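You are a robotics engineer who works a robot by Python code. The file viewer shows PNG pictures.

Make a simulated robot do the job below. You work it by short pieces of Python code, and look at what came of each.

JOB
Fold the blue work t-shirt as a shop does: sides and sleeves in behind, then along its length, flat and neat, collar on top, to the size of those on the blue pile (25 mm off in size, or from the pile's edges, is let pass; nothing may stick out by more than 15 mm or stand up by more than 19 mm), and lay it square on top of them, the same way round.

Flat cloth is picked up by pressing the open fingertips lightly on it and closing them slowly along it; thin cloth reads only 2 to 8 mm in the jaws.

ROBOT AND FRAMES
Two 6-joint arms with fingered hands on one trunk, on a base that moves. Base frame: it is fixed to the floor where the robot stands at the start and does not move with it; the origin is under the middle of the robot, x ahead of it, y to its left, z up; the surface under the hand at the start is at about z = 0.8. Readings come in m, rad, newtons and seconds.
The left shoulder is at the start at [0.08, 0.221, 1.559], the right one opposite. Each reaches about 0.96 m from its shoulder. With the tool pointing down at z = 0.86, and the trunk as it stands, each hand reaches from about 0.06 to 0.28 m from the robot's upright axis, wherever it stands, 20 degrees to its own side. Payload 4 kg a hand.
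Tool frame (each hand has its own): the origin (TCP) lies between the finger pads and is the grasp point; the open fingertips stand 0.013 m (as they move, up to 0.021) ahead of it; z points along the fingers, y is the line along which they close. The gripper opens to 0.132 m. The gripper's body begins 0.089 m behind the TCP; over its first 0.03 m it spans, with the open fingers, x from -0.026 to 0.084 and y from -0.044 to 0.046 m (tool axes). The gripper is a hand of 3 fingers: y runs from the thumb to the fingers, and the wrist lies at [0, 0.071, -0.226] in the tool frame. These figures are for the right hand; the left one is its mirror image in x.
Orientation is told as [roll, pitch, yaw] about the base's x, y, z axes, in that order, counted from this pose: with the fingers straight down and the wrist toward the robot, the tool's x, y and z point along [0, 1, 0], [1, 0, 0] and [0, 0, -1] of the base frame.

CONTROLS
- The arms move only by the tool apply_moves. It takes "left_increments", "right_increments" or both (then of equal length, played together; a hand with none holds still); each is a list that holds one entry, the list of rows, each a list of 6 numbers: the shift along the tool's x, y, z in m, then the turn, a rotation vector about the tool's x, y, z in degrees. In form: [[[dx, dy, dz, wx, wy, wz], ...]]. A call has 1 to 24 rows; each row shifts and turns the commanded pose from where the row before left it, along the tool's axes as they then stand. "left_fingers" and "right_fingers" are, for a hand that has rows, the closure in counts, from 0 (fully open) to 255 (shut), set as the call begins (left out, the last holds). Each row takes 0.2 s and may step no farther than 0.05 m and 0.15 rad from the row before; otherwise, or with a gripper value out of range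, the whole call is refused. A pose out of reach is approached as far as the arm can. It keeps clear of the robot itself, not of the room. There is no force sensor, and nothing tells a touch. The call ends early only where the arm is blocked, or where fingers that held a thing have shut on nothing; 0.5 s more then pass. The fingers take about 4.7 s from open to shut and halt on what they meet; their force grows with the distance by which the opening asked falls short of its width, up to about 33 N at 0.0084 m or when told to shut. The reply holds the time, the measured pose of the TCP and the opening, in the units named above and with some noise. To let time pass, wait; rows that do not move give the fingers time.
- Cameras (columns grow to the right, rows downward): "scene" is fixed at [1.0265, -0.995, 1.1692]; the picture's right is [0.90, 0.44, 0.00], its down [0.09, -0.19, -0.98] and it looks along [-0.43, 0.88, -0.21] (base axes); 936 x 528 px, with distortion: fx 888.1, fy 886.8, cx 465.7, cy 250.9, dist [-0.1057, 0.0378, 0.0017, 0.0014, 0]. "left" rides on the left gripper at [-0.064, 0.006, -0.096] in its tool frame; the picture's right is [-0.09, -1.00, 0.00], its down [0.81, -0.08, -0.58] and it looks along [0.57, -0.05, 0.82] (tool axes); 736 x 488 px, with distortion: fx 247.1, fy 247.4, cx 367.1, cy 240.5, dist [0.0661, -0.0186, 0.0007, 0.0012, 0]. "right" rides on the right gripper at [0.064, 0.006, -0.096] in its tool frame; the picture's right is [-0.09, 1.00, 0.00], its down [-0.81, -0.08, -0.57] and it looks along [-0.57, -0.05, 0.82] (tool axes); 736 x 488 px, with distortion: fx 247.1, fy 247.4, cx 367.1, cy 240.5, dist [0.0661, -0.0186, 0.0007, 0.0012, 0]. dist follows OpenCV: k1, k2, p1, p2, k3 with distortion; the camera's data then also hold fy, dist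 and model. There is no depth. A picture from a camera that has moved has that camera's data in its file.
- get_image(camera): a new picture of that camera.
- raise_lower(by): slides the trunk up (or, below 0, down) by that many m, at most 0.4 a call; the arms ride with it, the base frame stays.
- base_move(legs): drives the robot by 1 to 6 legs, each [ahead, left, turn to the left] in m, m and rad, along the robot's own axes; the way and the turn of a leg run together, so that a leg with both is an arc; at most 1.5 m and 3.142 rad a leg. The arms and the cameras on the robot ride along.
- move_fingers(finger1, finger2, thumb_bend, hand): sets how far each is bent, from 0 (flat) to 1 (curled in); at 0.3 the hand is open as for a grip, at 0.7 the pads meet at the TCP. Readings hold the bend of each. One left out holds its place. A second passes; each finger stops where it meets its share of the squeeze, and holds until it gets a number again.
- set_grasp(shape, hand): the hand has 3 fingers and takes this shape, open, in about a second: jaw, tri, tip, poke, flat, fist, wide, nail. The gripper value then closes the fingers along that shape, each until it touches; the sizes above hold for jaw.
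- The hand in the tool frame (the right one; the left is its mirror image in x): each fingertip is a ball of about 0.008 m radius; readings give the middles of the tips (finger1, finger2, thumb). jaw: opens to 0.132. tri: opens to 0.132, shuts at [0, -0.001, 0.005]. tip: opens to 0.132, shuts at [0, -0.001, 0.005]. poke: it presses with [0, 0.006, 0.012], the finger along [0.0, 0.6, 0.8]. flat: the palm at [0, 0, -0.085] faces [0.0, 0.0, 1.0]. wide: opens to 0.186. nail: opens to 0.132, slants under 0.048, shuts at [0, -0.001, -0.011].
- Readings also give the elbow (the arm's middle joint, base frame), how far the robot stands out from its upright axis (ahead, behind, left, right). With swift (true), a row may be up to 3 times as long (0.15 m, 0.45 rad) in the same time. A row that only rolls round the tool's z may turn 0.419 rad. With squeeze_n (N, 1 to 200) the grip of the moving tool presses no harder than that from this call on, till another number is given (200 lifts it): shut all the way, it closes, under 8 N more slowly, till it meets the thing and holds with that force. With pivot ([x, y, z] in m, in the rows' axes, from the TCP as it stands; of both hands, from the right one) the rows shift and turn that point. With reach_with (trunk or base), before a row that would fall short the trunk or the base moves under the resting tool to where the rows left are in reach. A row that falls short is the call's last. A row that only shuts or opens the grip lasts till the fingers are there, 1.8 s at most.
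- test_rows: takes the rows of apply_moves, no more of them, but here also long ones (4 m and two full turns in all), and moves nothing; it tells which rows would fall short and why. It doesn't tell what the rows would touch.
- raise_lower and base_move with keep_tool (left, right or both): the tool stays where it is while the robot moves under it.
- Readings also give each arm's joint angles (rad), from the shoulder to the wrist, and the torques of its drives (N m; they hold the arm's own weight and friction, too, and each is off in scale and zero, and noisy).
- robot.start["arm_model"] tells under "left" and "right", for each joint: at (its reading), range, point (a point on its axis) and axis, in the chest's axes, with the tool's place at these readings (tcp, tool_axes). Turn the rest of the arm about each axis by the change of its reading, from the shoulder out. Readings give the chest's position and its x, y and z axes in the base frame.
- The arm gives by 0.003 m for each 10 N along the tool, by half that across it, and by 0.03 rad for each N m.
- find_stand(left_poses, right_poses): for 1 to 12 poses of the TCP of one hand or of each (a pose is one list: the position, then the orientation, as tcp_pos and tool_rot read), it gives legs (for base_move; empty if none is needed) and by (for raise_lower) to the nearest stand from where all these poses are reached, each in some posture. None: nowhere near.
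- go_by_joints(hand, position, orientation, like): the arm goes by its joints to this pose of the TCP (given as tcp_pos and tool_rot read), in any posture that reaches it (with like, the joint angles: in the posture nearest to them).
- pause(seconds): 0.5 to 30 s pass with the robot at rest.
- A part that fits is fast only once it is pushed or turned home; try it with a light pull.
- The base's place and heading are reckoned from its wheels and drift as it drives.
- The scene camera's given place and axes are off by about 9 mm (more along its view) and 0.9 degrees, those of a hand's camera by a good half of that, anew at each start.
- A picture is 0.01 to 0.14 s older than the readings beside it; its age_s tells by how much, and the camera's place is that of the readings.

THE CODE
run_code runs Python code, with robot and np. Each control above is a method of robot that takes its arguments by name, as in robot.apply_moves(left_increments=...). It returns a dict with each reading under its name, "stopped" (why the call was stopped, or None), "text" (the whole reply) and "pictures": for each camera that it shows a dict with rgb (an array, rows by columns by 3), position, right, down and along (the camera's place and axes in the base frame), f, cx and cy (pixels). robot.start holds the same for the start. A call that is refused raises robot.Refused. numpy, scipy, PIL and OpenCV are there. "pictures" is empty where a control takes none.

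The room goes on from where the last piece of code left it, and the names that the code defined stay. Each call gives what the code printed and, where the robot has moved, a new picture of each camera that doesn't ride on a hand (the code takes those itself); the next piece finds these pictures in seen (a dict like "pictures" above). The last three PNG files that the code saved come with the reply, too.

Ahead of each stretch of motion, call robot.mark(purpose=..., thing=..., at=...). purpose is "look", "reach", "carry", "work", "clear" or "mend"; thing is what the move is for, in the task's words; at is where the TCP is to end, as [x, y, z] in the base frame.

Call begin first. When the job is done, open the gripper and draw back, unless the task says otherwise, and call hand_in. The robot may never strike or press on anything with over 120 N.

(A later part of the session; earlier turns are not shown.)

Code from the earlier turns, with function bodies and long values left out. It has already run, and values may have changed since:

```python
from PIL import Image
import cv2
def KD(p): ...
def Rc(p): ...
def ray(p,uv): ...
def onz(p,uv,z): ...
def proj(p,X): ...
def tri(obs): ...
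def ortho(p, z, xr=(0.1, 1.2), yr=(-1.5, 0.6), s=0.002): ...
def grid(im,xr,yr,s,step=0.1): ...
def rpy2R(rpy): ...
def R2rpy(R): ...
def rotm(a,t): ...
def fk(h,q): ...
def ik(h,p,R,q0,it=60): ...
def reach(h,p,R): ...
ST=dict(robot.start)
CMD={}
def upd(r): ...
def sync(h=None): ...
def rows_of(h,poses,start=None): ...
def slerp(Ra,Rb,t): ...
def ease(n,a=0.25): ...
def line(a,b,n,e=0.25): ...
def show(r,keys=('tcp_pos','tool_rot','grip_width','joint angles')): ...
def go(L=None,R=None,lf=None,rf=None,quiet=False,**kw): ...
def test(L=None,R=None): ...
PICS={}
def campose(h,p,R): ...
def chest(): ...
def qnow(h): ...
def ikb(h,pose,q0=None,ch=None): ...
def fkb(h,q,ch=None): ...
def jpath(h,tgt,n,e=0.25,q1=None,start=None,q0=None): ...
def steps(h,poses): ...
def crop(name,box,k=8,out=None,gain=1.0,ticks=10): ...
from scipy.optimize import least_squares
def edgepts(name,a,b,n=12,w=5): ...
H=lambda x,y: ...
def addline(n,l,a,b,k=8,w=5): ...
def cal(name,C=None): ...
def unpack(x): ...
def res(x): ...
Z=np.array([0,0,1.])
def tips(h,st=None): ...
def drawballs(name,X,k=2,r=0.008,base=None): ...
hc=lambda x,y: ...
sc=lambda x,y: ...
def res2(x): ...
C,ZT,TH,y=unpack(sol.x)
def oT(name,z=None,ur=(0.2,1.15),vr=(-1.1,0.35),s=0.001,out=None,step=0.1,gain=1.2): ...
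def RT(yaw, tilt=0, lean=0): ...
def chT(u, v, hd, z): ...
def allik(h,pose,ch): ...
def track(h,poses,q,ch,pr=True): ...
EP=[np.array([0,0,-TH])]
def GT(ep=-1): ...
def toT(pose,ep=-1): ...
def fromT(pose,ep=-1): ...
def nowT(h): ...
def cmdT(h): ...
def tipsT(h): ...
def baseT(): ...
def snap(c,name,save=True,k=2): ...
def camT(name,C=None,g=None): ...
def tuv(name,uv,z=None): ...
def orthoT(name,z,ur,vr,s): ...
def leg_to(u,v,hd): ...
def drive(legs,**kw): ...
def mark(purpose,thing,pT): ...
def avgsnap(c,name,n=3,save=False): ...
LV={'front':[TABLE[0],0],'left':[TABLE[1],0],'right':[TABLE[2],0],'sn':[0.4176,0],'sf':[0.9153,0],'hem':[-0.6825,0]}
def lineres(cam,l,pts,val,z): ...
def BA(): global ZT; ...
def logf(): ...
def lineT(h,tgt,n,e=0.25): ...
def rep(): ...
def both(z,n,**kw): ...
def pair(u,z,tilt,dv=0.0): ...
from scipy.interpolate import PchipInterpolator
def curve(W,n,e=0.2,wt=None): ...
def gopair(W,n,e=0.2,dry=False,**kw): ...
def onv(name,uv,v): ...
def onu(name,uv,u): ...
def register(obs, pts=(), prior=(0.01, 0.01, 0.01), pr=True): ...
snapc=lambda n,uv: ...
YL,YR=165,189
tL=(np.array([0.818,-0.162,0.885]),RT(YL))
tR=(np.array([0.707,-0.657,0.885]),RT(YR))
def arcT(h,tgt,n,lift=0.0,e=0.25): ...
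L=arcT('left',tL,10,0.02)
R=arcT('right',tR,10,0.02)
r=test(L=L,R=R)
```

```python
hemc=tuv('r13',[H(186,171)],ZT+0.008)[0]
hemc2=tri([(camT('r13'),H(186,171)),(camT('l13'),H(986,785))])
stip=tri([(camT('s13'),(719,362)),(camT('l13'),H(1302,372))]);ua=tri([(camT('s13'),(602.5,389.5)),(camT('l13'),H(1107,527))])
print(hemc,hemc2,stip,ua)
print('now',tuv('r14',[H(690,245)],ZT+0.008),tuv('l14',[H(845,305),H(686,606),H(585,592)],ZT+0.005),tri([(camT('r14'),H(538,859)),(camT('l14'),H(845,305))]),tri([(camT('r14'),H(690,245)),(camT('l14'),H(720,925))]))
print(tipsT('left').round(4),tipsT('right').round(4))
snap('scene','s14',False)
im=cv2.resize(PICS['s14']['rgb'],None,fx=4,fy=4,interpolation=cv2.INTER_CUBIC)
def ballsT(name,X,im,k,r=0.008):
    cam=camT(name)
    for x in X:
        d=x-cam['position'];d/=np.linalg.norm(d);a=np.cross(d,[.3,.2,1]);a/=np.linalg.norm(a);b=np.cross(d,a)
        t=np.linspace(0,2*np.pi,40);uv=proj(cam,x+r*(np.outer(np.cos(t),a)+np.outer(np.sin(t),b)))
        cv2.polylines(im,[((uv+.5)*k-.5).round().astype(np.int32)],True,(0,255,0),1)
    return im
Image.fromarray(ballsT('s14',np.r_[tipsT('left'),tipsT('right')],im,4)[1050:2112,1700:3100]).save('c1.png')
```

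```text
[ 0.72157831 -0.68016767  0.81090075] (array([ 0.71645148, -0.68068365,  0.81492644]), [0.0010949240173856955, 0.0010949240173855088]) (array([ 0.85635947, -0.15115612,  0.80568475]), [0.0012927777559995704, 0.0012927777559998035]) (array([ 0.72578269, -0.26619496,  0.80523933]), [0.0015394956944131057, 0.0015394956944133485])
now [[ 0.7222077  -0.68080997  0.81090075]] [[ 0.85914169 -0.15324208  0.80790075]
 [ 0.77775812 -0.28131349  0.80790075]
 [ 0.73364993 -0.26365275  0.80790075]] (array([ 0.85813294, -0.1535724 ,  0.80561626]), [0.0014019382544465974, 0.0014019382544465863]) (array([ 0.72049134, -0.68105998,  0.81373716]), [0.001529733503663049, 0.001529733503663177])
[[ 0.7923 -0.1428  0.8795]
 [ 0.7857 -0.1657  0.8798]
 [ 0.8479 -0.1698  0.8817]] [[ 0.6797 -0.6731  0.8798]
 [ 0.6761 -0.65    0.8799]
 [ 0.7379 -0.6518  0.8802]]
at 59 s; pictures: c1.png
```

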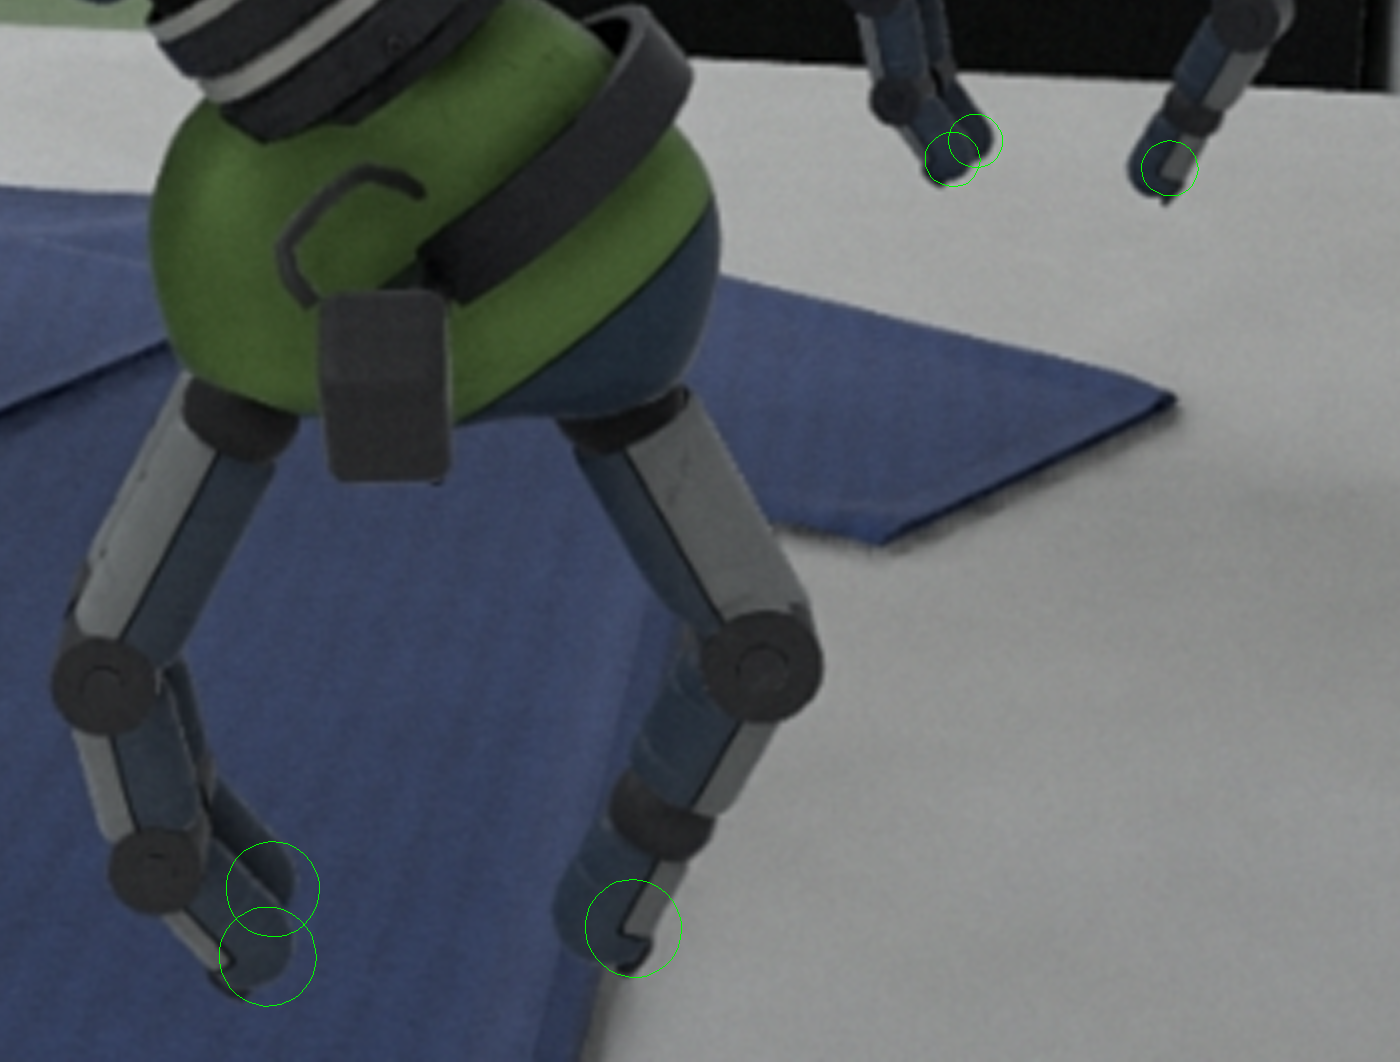

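```python
EP[-1]=EP[-1]+np.array([-0.003,0,0])
gL=(np.array([0.8145,-0.160,0.8142]),RT(YL,-1.0));gR=(np.array([0.7045,-0.657,0.8142]),RT(YR,-1.8))
def down(h,g,n=6):
    a=CMD[h];b=fromT(g);m=(b[0]+Z*0.006,b[1])
    return line(a,m,n-1)+[b]
go(L=down('left',gL),R=down('right',gR),quiet=True);rep()
avgsnap('right','r15',0,False);avgsnap('left','l15',0,False)
mark('work','blue work t-shirt',gR[0])
go(L=[CMD['left']],R=[CMD['right']],lf=255,rf=255,quiet=True);rep()
avgsnap('right','r16',1,True);avgsnap('left','l16',1,True);avgsnap('scene','s16',0)
Image.fromarray(np.vstack([PICS['r15']['rgb'],PICS['l15']['rgb']])).save('c1.png')
```

```text
left cmd [ 0.8145 -0.16    0.8142] now [ 0.8162 -0.1599  0.8171] w 0.0427 tipz [0.8117 0.8118 0.8135] bend [0.57, 0.57, 0.57] tq [1.22, 17.29, -0.8, 5.7, 0.27, 0.11, 0.11]
right cmd [ 0.7045 -0.657   0.8142] now [ 0.7045 -0.6567  0.8153] w 0.0441 tipz [0.8113 0.8108 0.8102] bend [0.58, 0.57, 0.56] tq [0.31, 27.74, -1.0, 8.32, -0.13, 0.51, -0.09]
left cmd [ 0.8145 -0.16    0.8142] now [ 0.8163 -0.1598  0.8169] w 0.0 tipz [0.8121 0.8121 0.8124] bend [0.72, 0.72, 0.71] tq [1.03, 16.96, -0.5, 5.19, 0.17, 0.25, 0.06]
right cmd [ 0.7045 -0.657   0.8142] now [ 0.7047 -0.6565  0.8163] w 0.0 tipz [0.8112 0.8116 0.8127] bend [0.71, 0.71, 0.7] tq [0.01, 25.79, -0.44, 8.7, 0.0, 0.41, -0.04]
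at 66 s; pictures: scene, r16.png, l16.png, c1.png
```

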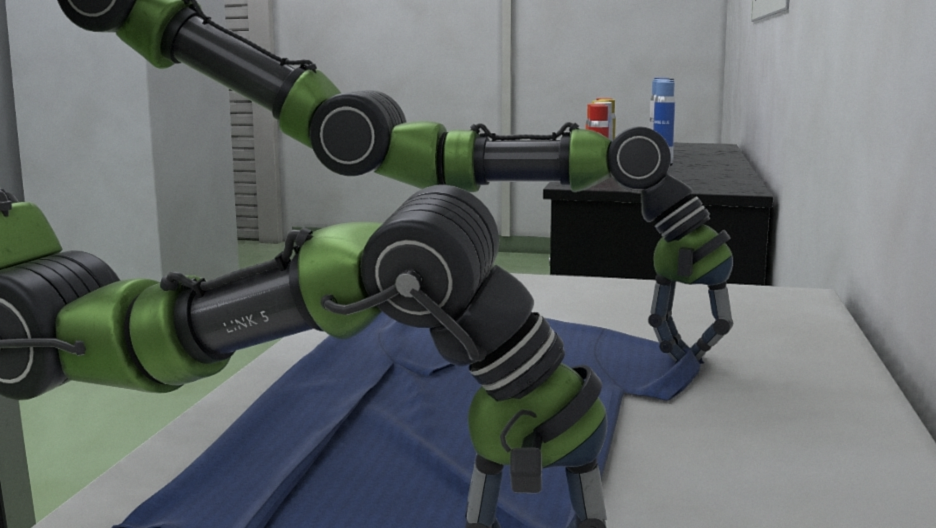

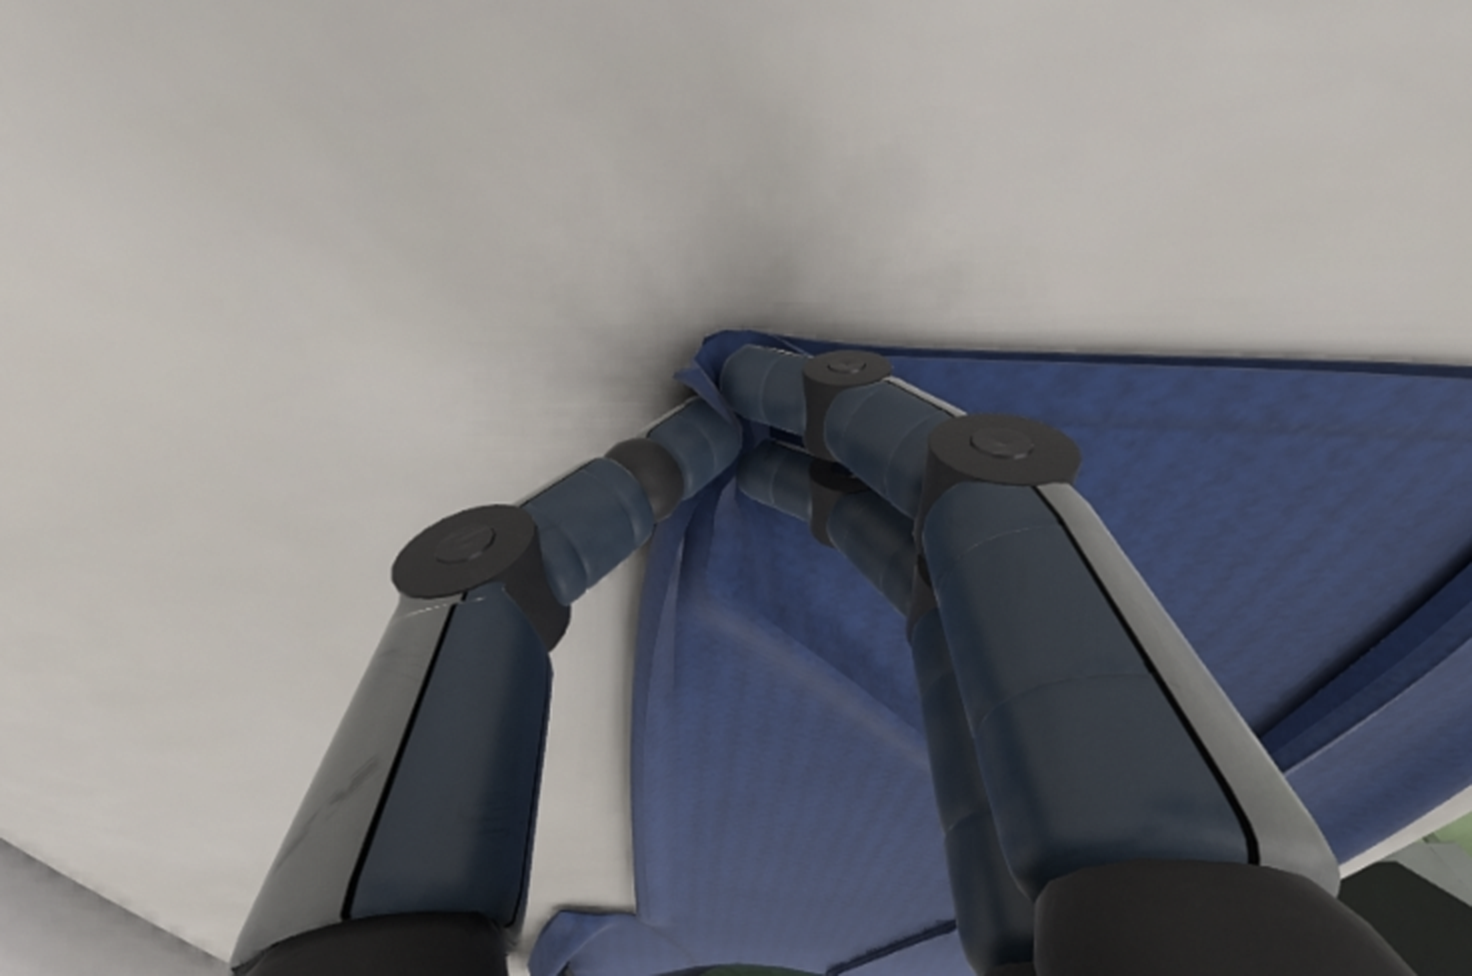

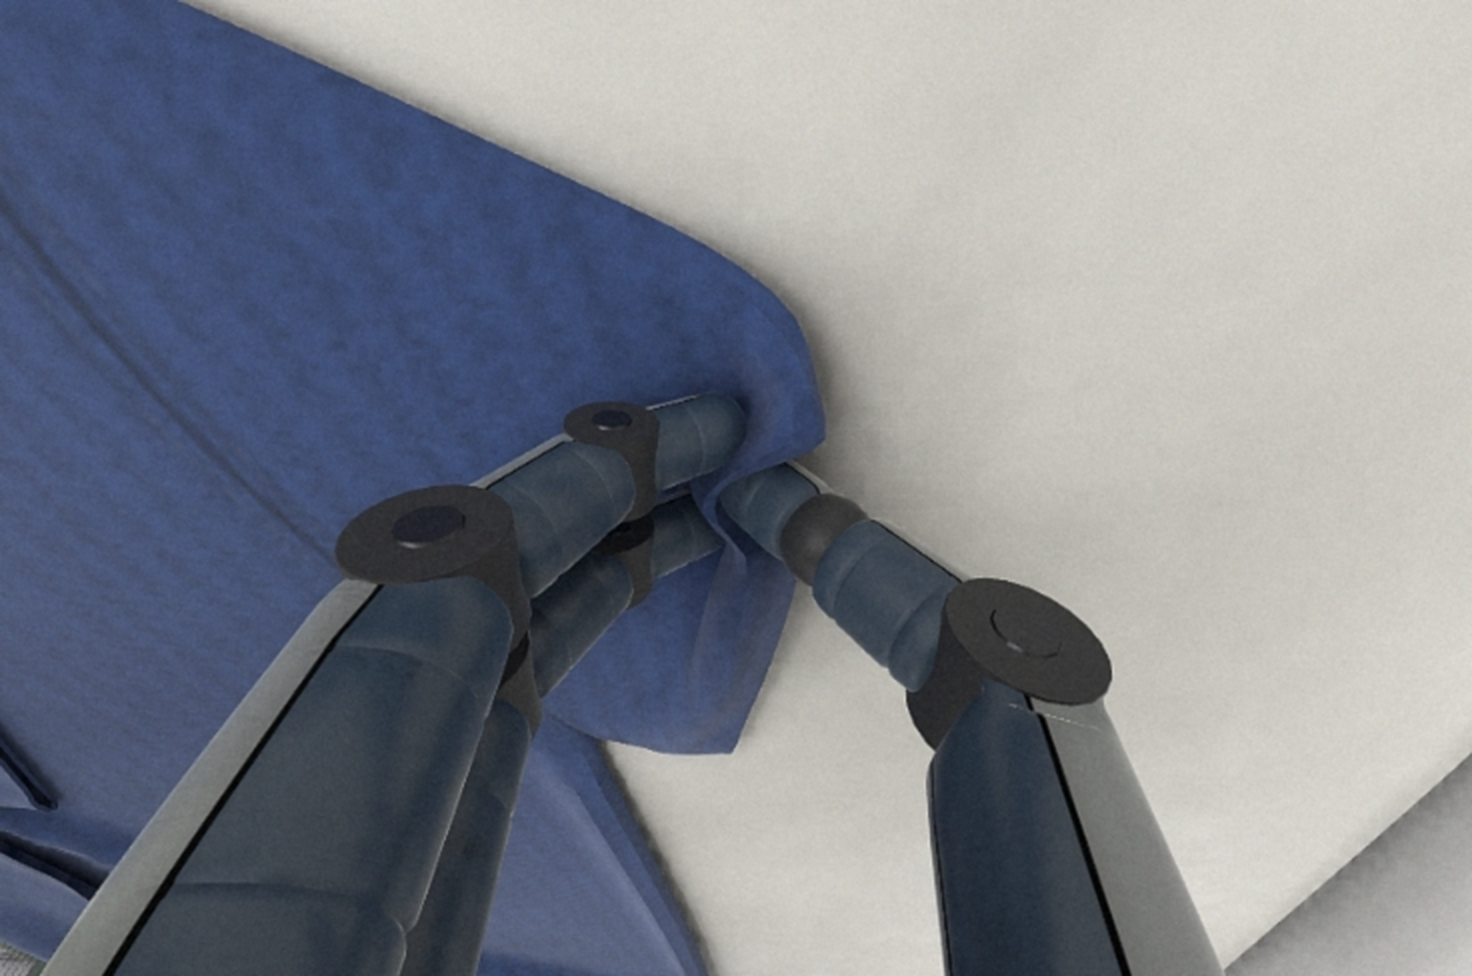

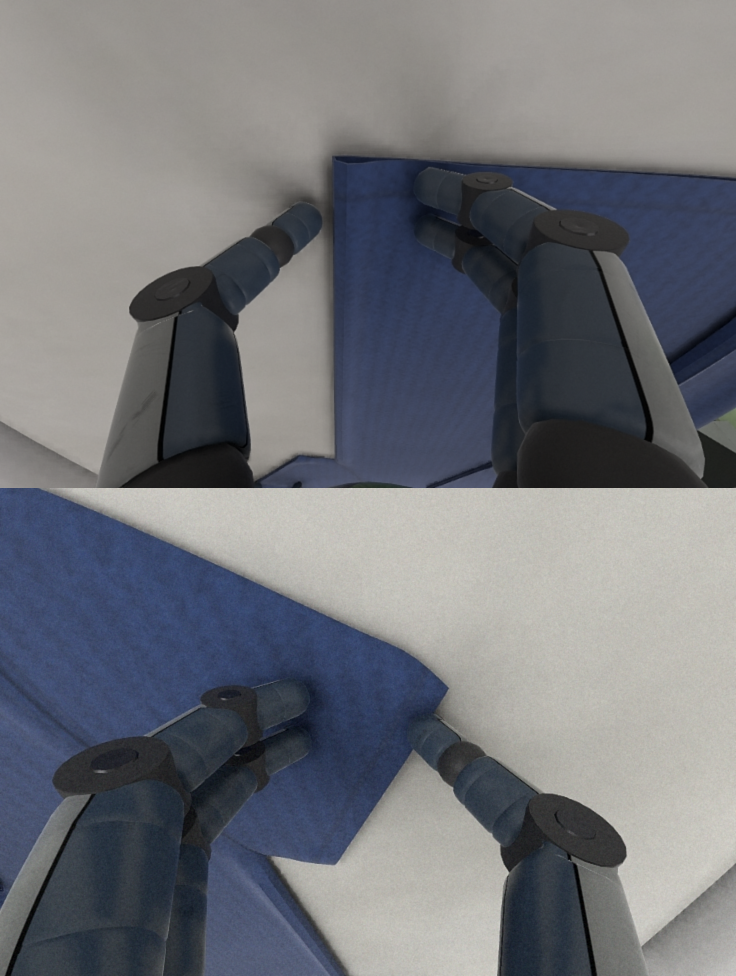

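```python
for n in['s13','s16']:
    print(n)
print(tuv('s13',[(376,361),(300,446),(232,526)],ZT+0.008).round(4))
crop('s16',(100,330,480,528),3,gain=1.5)
oT('s16',ZT+0.006,(0.25,0.95),(-0.78,0.1),0.0007,step=0.05,gain=1.4)
oT('r16',ZT+0.006,(0.25,0.95),(-0.78,0.1),0.0007,step=0.05,gain=1.4)
```

```text
s13
s16
[[ 0.4571 -0.2482  0.8109]
 [ 0.4611 -0.4861  0.8109]
 [ 0.4662 -0.6337  0.8109]]
at 66 s; pictures: crop_s16.png, o_s16.png, o_r16.png
```

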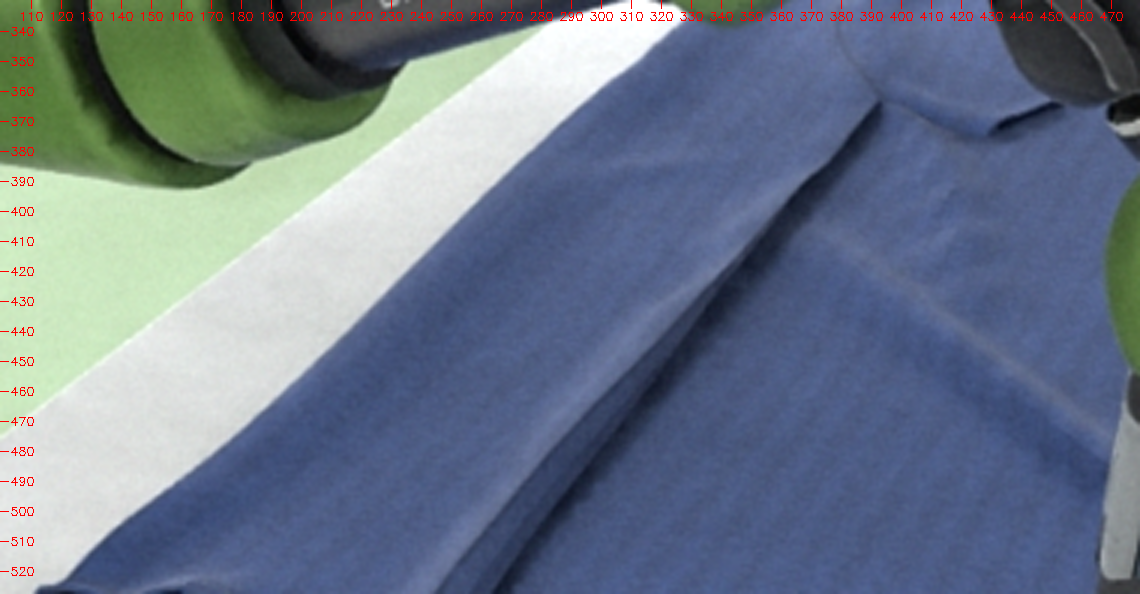

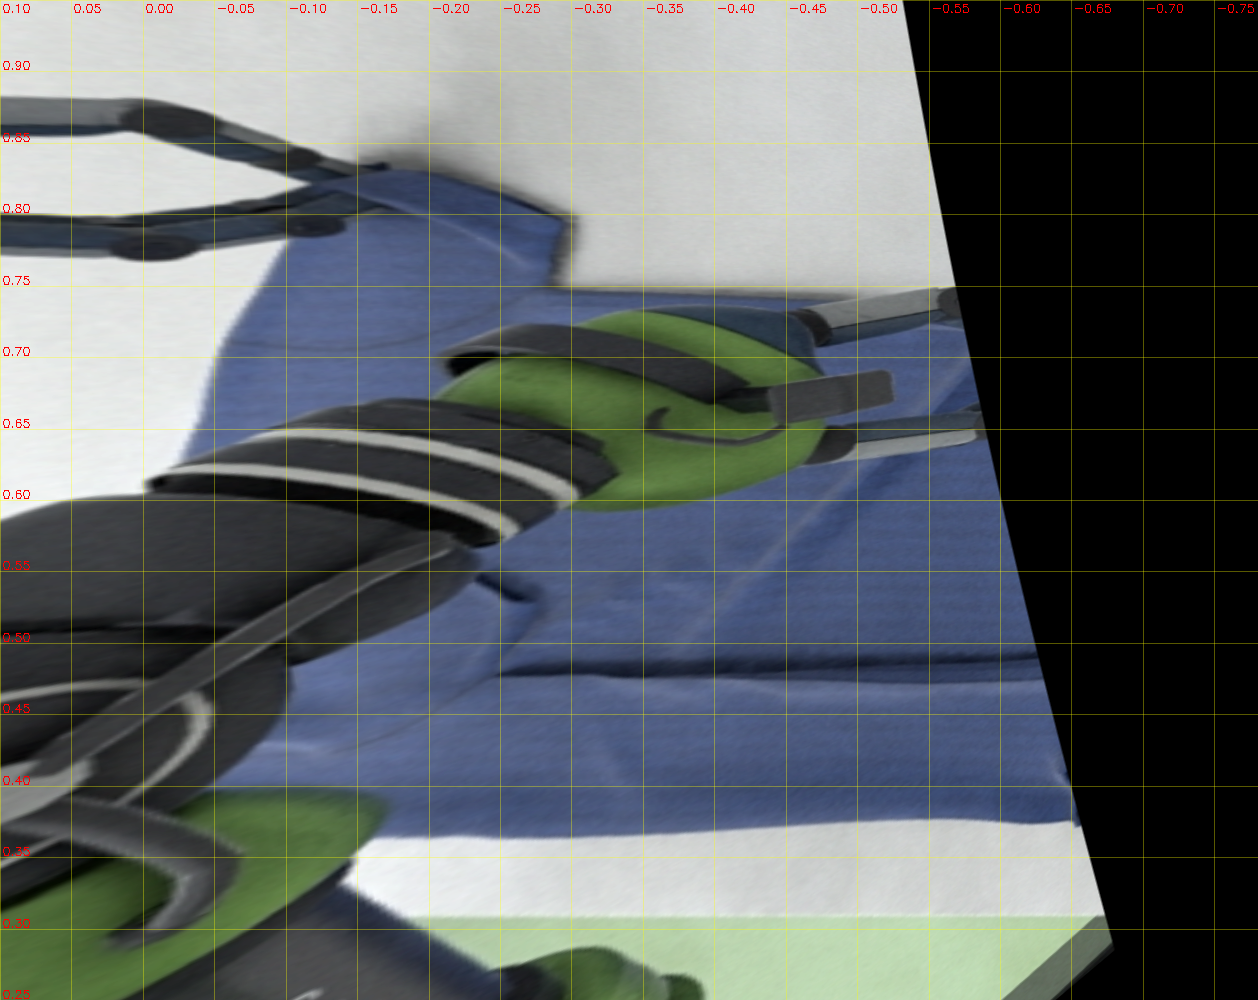

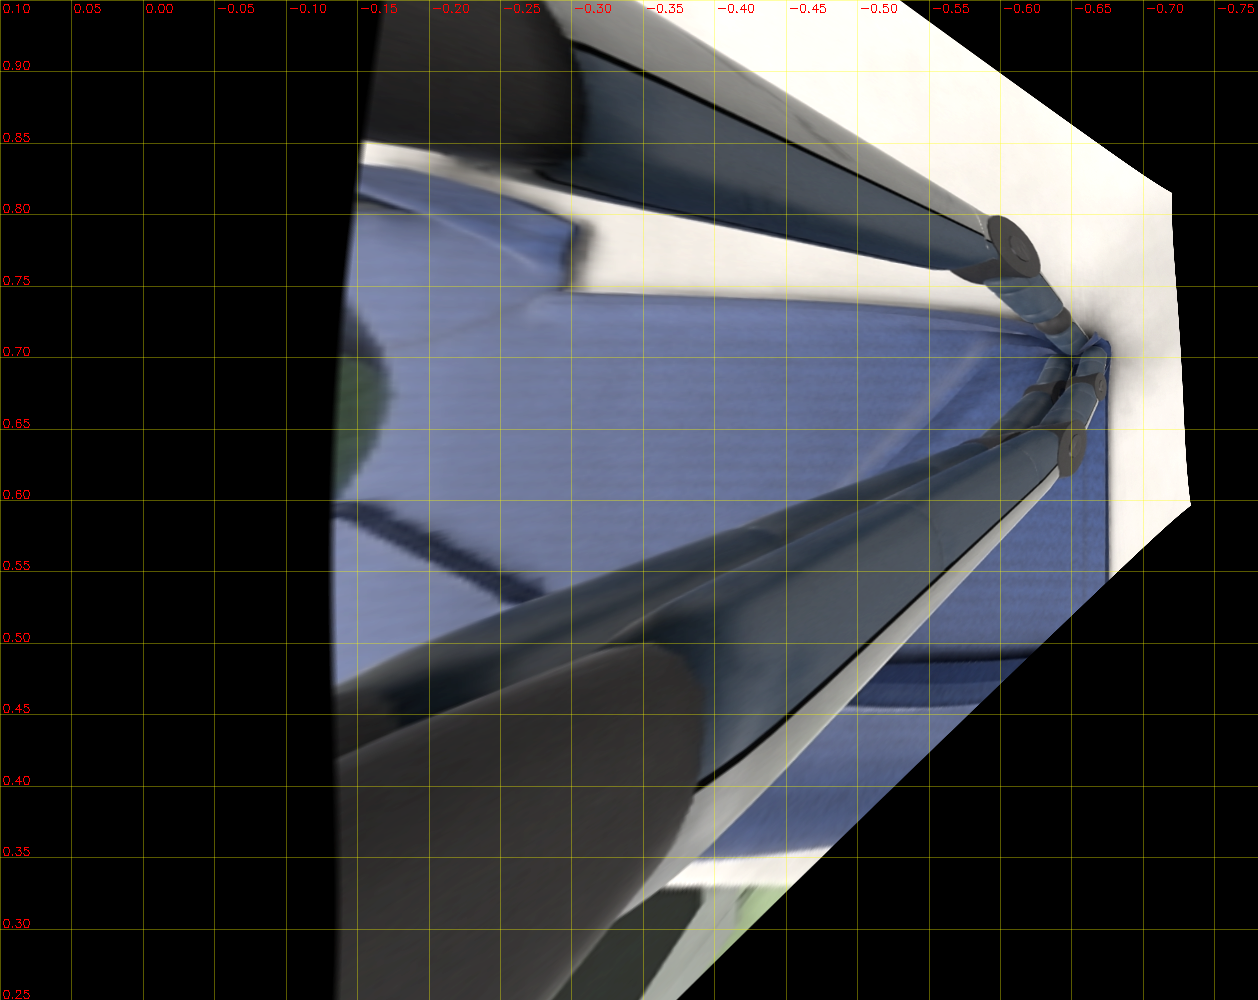

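```python
def gokeys(KL,KR,n,e=0.25,dry=False,tt=None,**kw):
    # keys: (u,v,z,yaw,tilt[,lean]) at evenly spaced (or given) times
    out=[]
    for K in(KL,KR):
        if K is None: out.append(None);continue
        K=np.array(K,float);t=np.linspace(0,1,len(K)) if tt is None else np.array(tt,float)/tt[-1]
        c=PchipInterpolator(t,K)(ease(n,e));out.append([fromT((w[:3],RT(*w[3:]))) for w in c])
    L,R=out
    if dry:
        print([steps(h,x) for h,x in(('left',L),('right',R)) if x is not None]);return test(L=L,R=R)
    return go(L=L,R=R,quiet=True,**kw)
KL=[(0.8145,-0.16,0.8142,165,-1),(0.785,-0.159,0.865,165,4),(0.735,-0.158,0.918,166,10),(0.665,-0.158,0.956,168,17)]
KR=[(0.7045,-0.657,0.8142,189,-1.8),(0.70,-0.657,0.828,189,4),(0.688,-0.658,0.843,188,10),(0.665,-0.658,0.855,187,17)]
mark('work','blue work t-shirt',[0.609,-0.658,0.83])
r=gokeys(KL,KR,9,dry=True)
if 'fall short' not in r['text']:
    gokeys(KL,KR,9);rep()
    avgsnap('right','r17',0,True);avgsnap('left','l17',0,True)
```

```text
[(np.float64(0.0316), np.float64(0.05)), (np.float64(0.0099), np.float64(0.049))]
every row is in reach
left fingertips at the last pose, as now bent (base frame): [[0.68, 0.012, 0.951], [0.681, -0.012, 0.95], [0.691, 0.0, 0.954]]
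right fingertips at the last pose, as now bent (base frame): [[0.795, -0.5, 0.849], [0.786, -0.477, 0.848], [0.801, -0.484, 0.853]]
left cmd [ 0.665 -0.158  0.956] now [ 0.6659 -0.1581  0.9554] w 0.0 tipz [0.9508 0.949  0.9533] bend [0.72, 0.72, 0.71] tq [-0.08, 13.25, -1.17, 6.1, 0.27, 0.86, -0.01]
right cmd [ 0.665 -0.658  0.855] now [ 0.6651 -0.6573  0.8546] w 0.0 tipz [0.8488 0.8478 0.8525] bend [0.71, 0.71, 0.7] tq [-0.6, 24.23, -1.68, 10.33, -0.07, 0.71, 0.0]
at 70 s; pictures: scene, r17.png, l17.png
```

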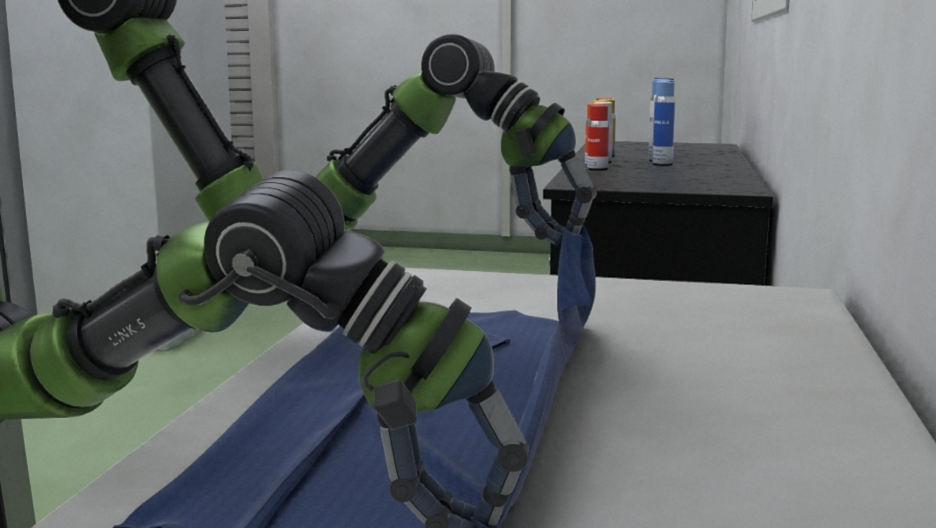

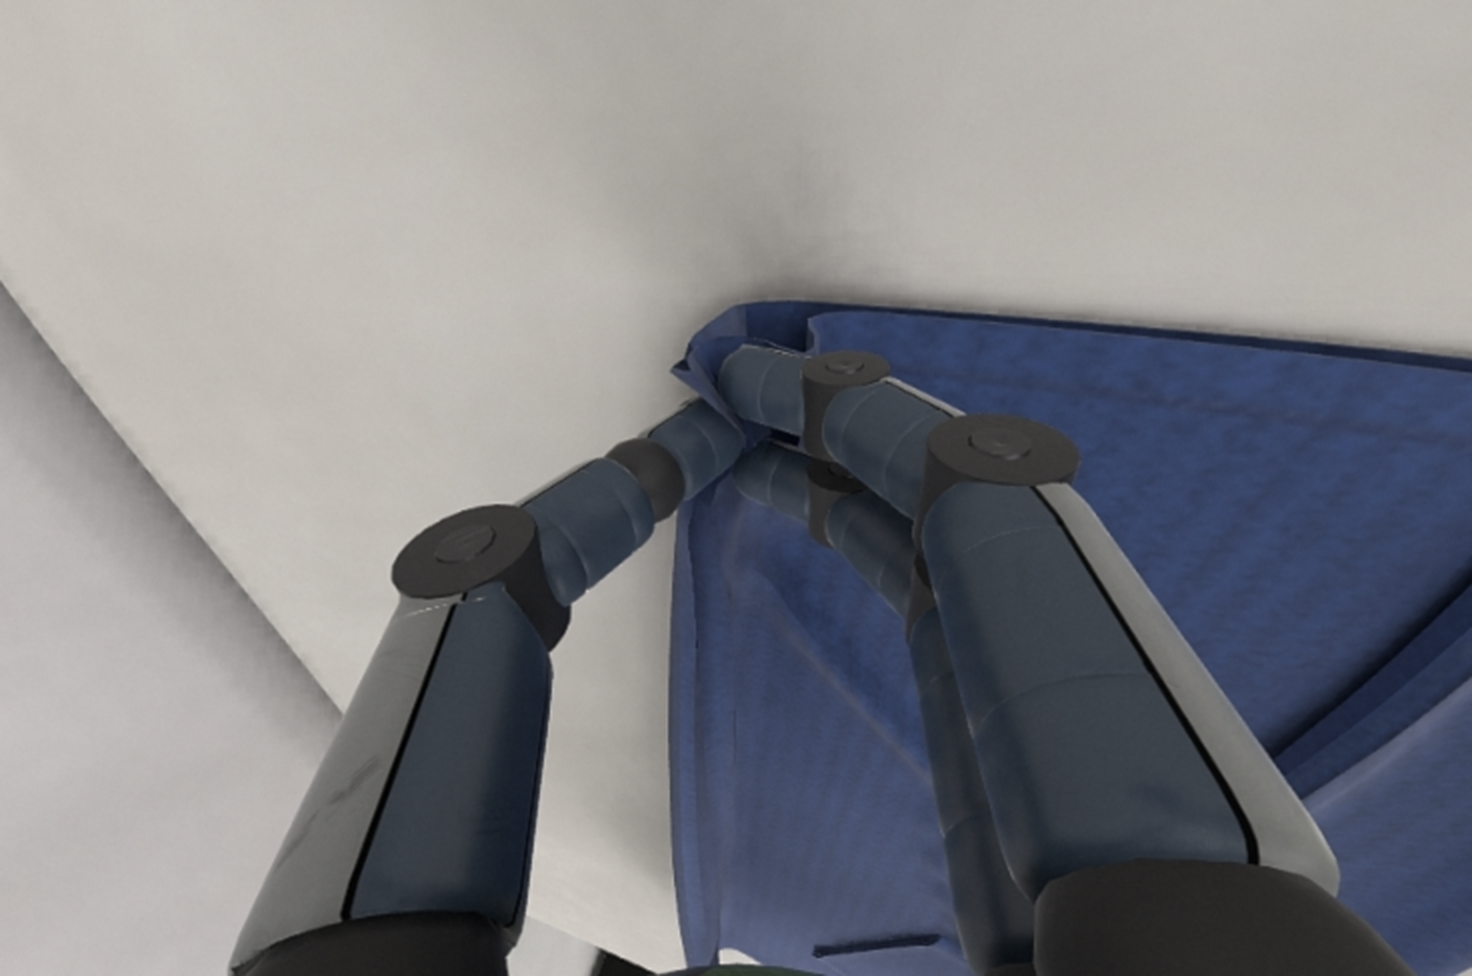

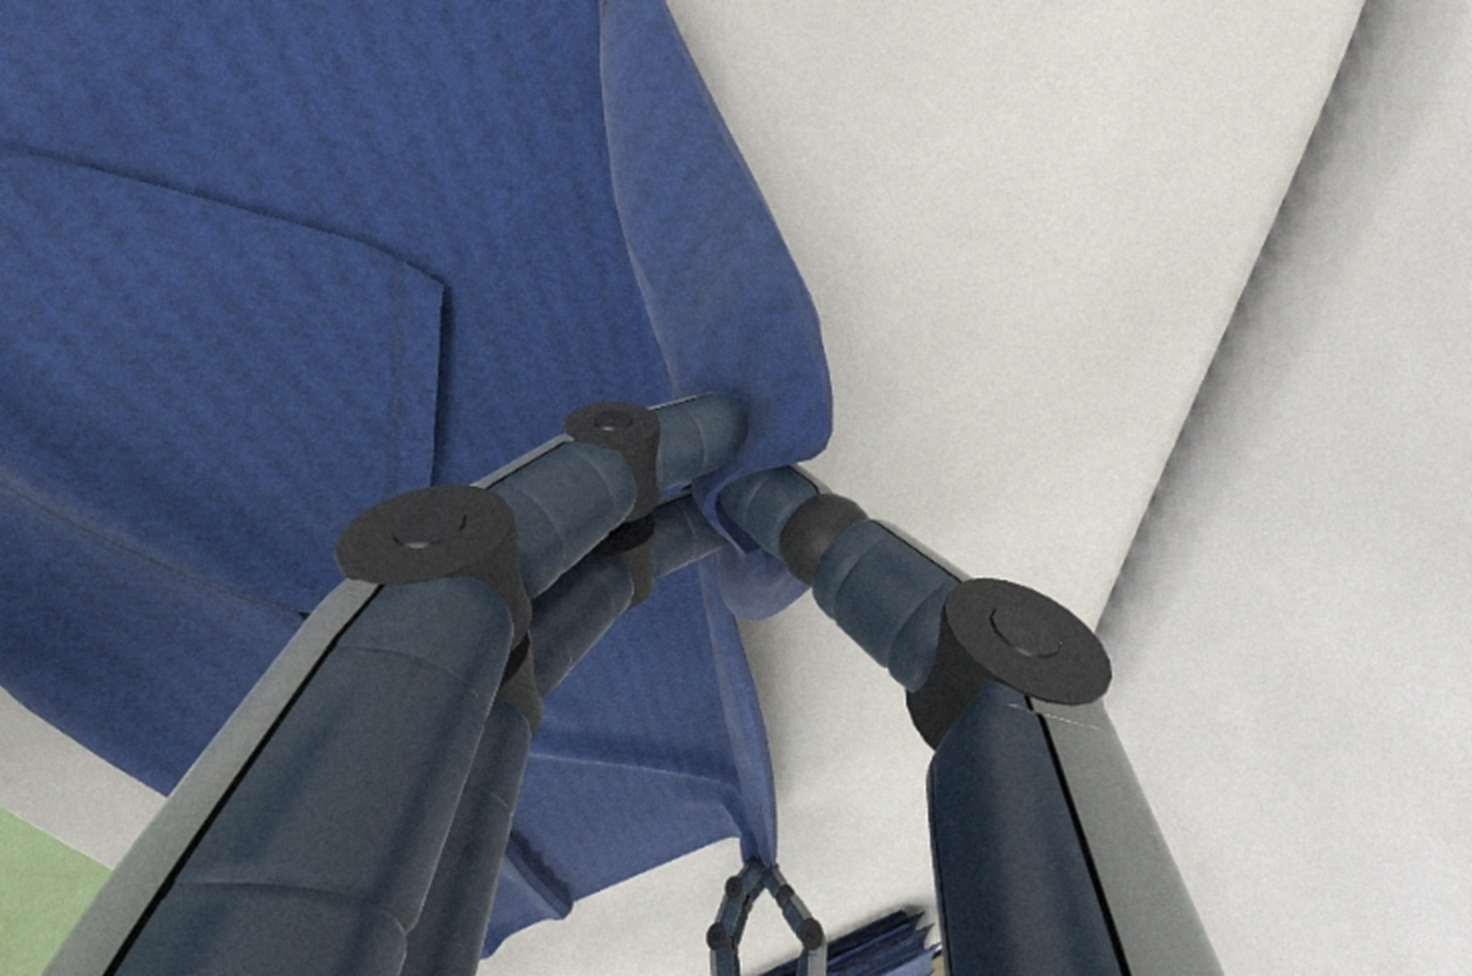

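```python
KL=[(0.665,-0.158,0.956,168,17),(0.59,-0.158,0.942,170,25),(0.522,-0.158,0.892,173,32),(0.476,-0.159,0.836,175,35)]
KR=[(0.665,-0.658,0.855,187,17),(0.642,-0.658,0.855,186,25),(0.622,-0.658,0.846,185,32),(0.609,-0.658,0.833,184,35)]
r=gokeys(KL,KR,10,dry=True)
if 'fall short' not in r['text']:
    gokeys(KL,KR,10);rep()
    avgsnap('right','r18',0,True);avgsnap('left','l18',0,True);avgsnap('scene','s18',1)
    oT('s18',ZT+0.008,(0.25,0.95),(-0.78,0.1),0.0007,step=0.05,gain=1.4)
```

```text
[(np.float64(0.0323), np.float64(0.054)), (np.float64(0.0083), np.float64(0.051))]
every row is in reach
left fingertips at the last pose, as now bent (base frame): [[0.497, -0.031, 0.83], [0.5, -0.055, 0.829], [0.507, -0.042, 0.837]]
right fingertips at the last pose, as now bent (base frame): [[0.741, -0.511, 0.827], [0.734, -0.489, 0.825], [0.747, -0.497, 0.834]]
left cmd [ 0.476 -0.159  0.836] now [ 0.4763 -0.1595  0.8355] w 0.0 tipz [0.8306 0.829  0.8375] bend [0.72, 0.72, 0.71] tq [0.25, 1.52, -1.34, 6.15, 0.26, 1.17, -0.08]
right cmd [ 0.609 -0.658  0.833] now [ 0.6095 -0.6577  0.8324] w 0.0 tipz [0.826  0.8249 0.8329] bend [0.71, 0.71, 0.71] tq [0.25, 15.11, -1.62, 11.56, -0.07, 1.09, -0.1]
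at 79 s; pictures: scene, r18.png, l18.png, o_s18.png
```

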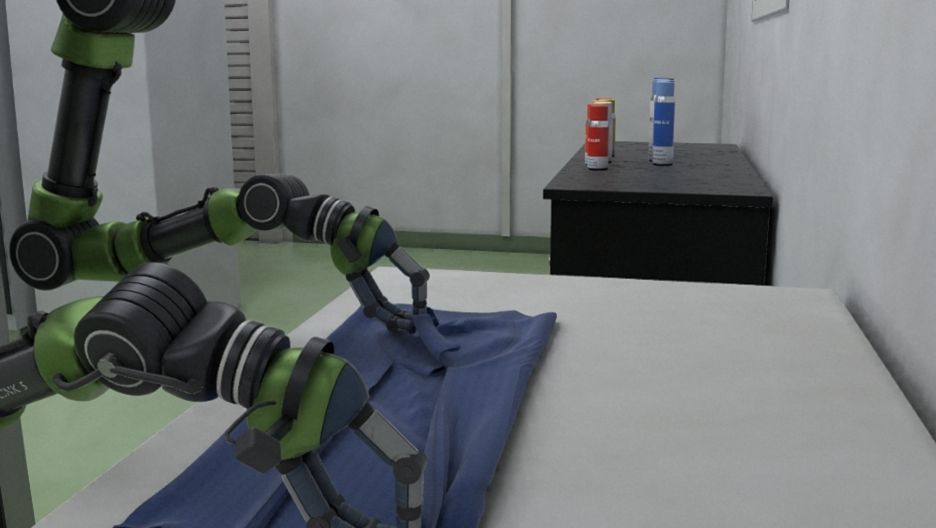

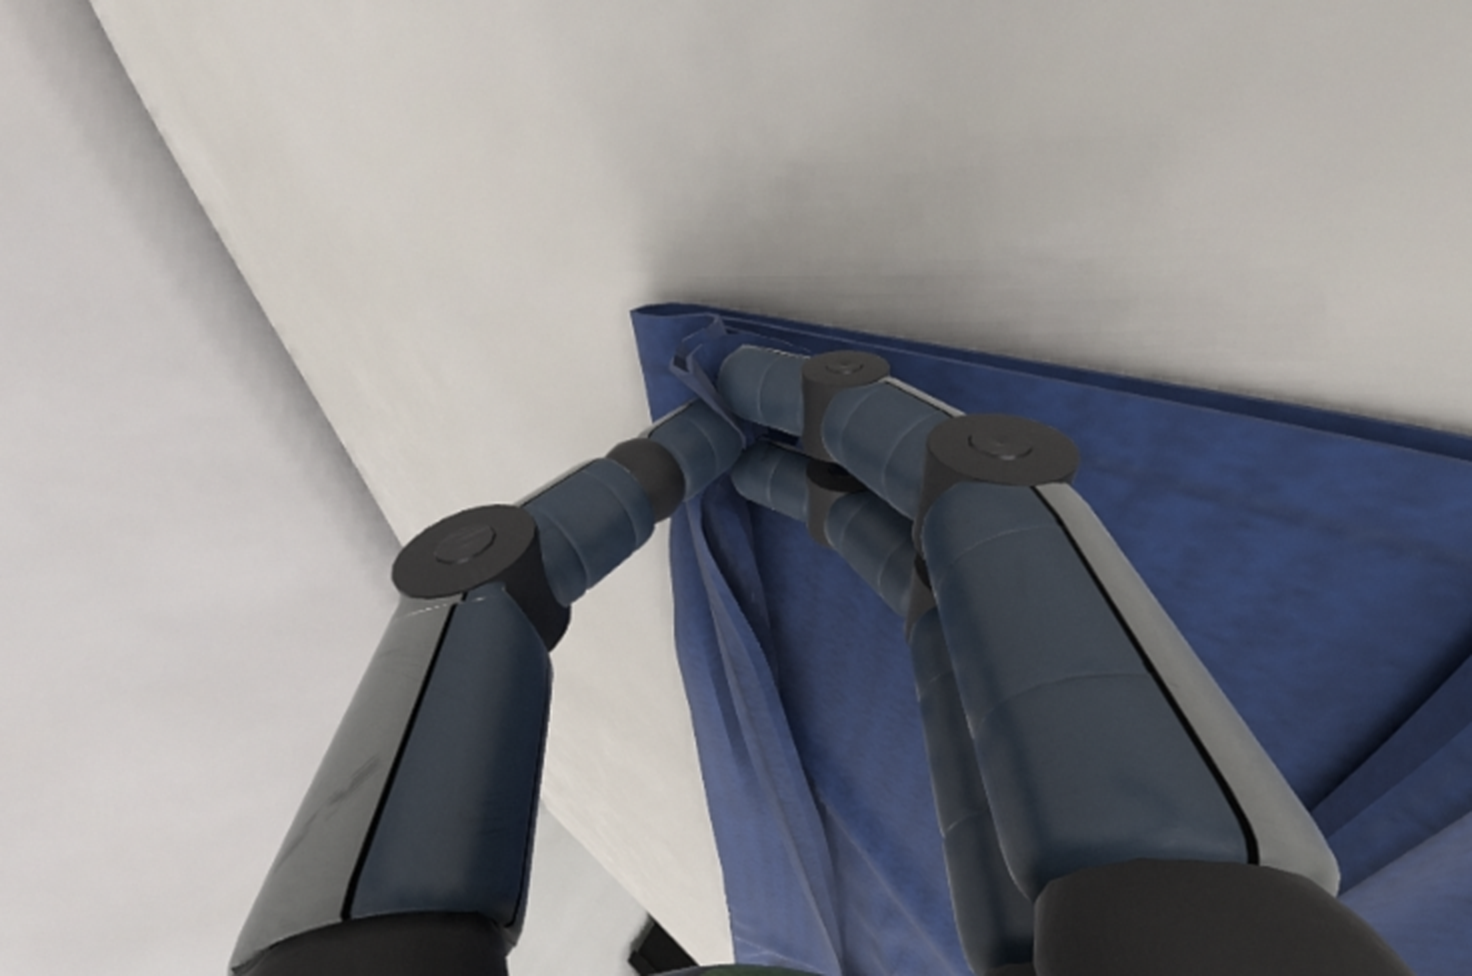

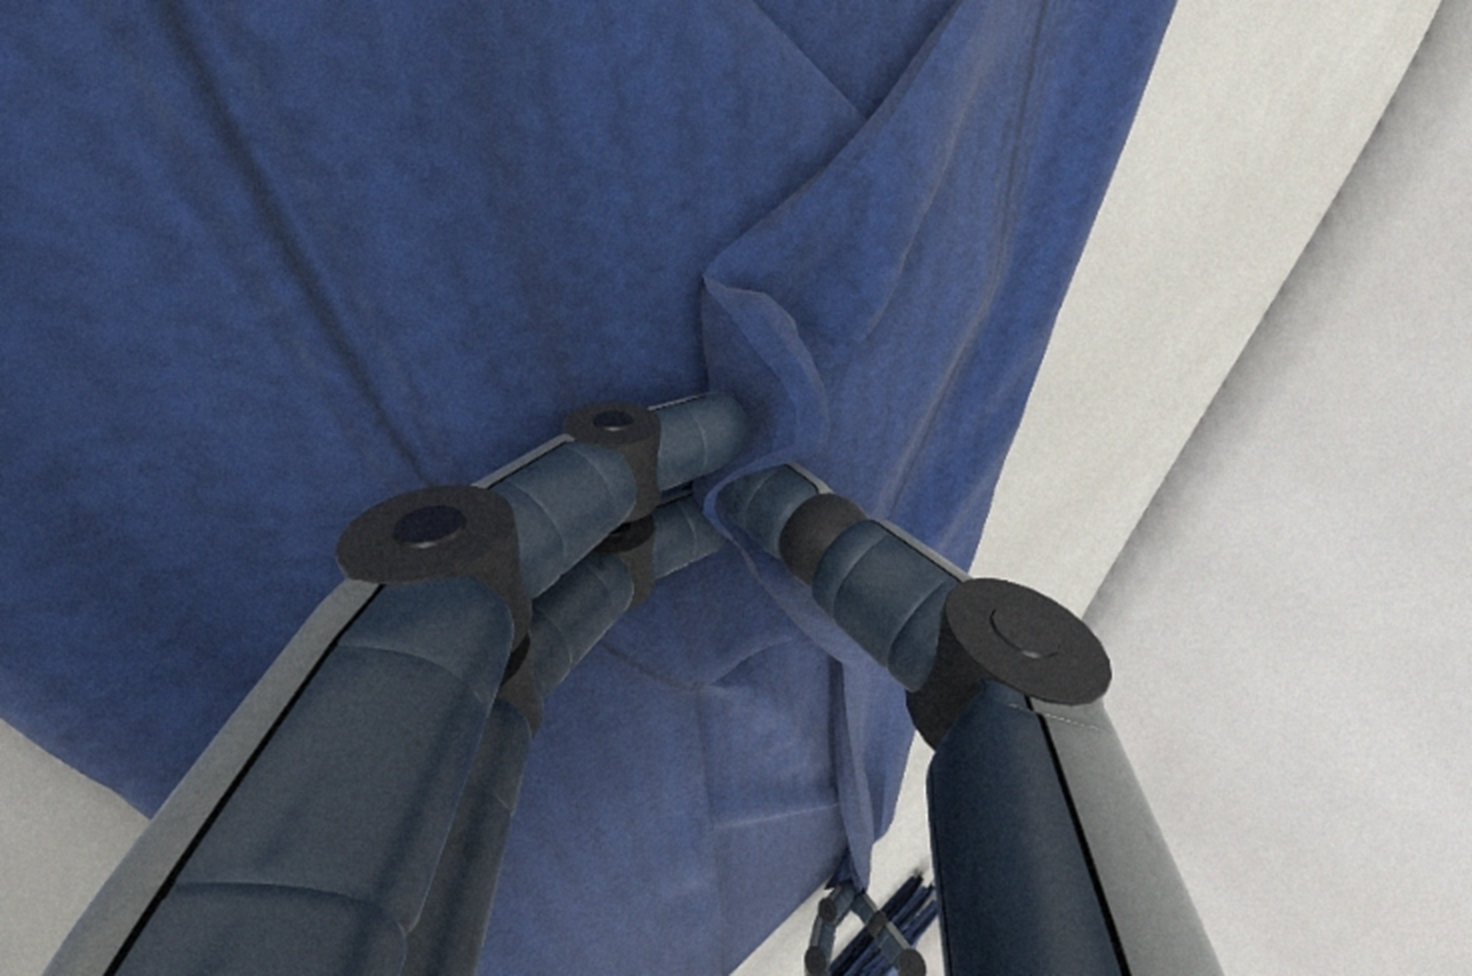

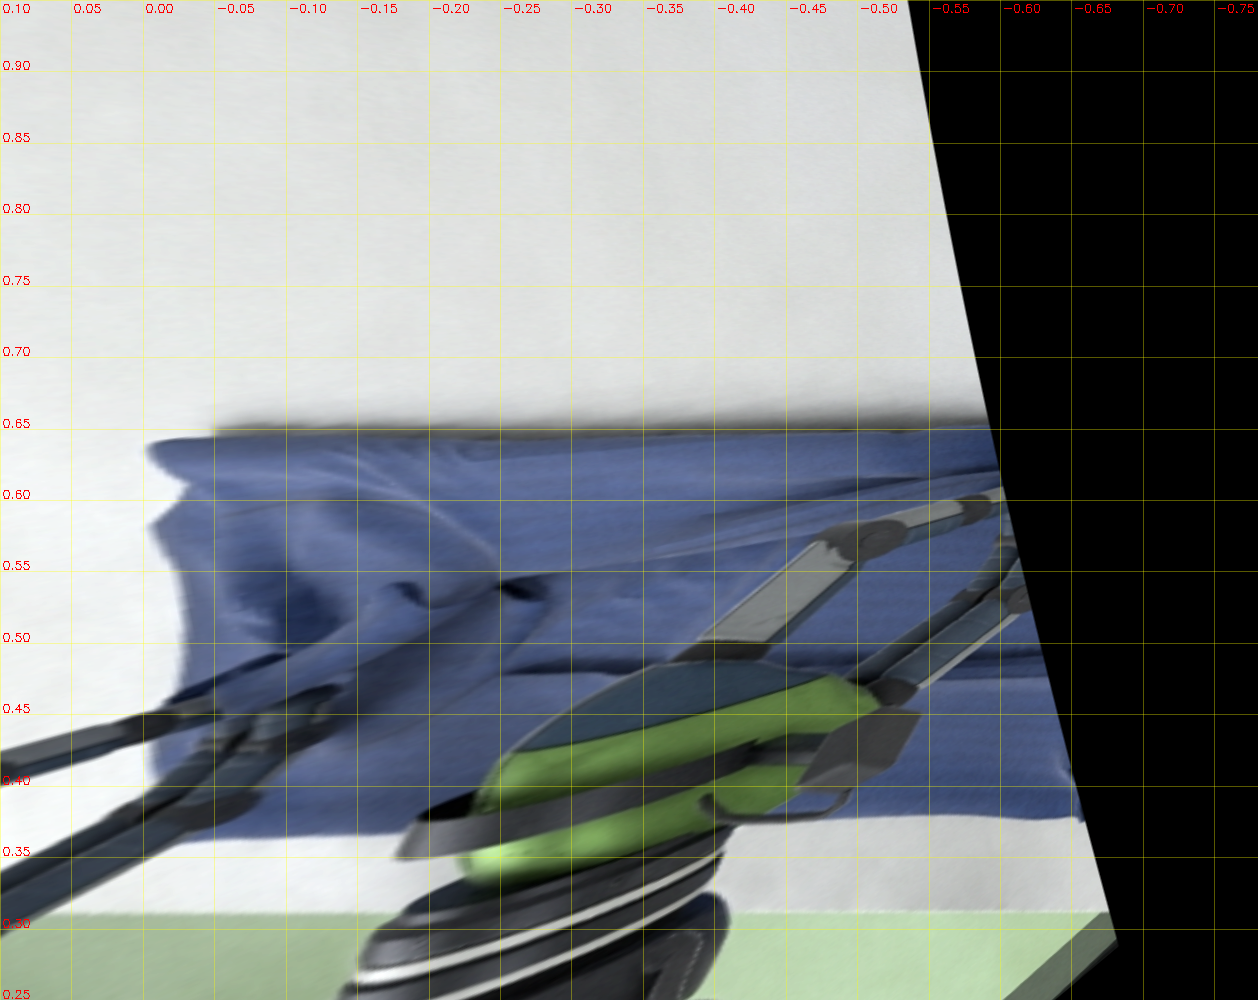

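```python
crop('s18',(340,270,580,440),6,gain=1.8)
crop('l18',(280,60,520,420),3,gain=1.7)
print(ST['left_joint angles'],ST['right_joint angles'],ST['chest position'])
```

```text
[0.03, -0.438, 0.0, 2.344, 0.14, -0.602, 2.953] [0.175, -0.044, 0.0, 2.002, 0.351, -0.689, 2.768] [0.0807, -0.3648, 1.2595]
at 79 s; pictures: crop_s18.png, crop_l18.png
```

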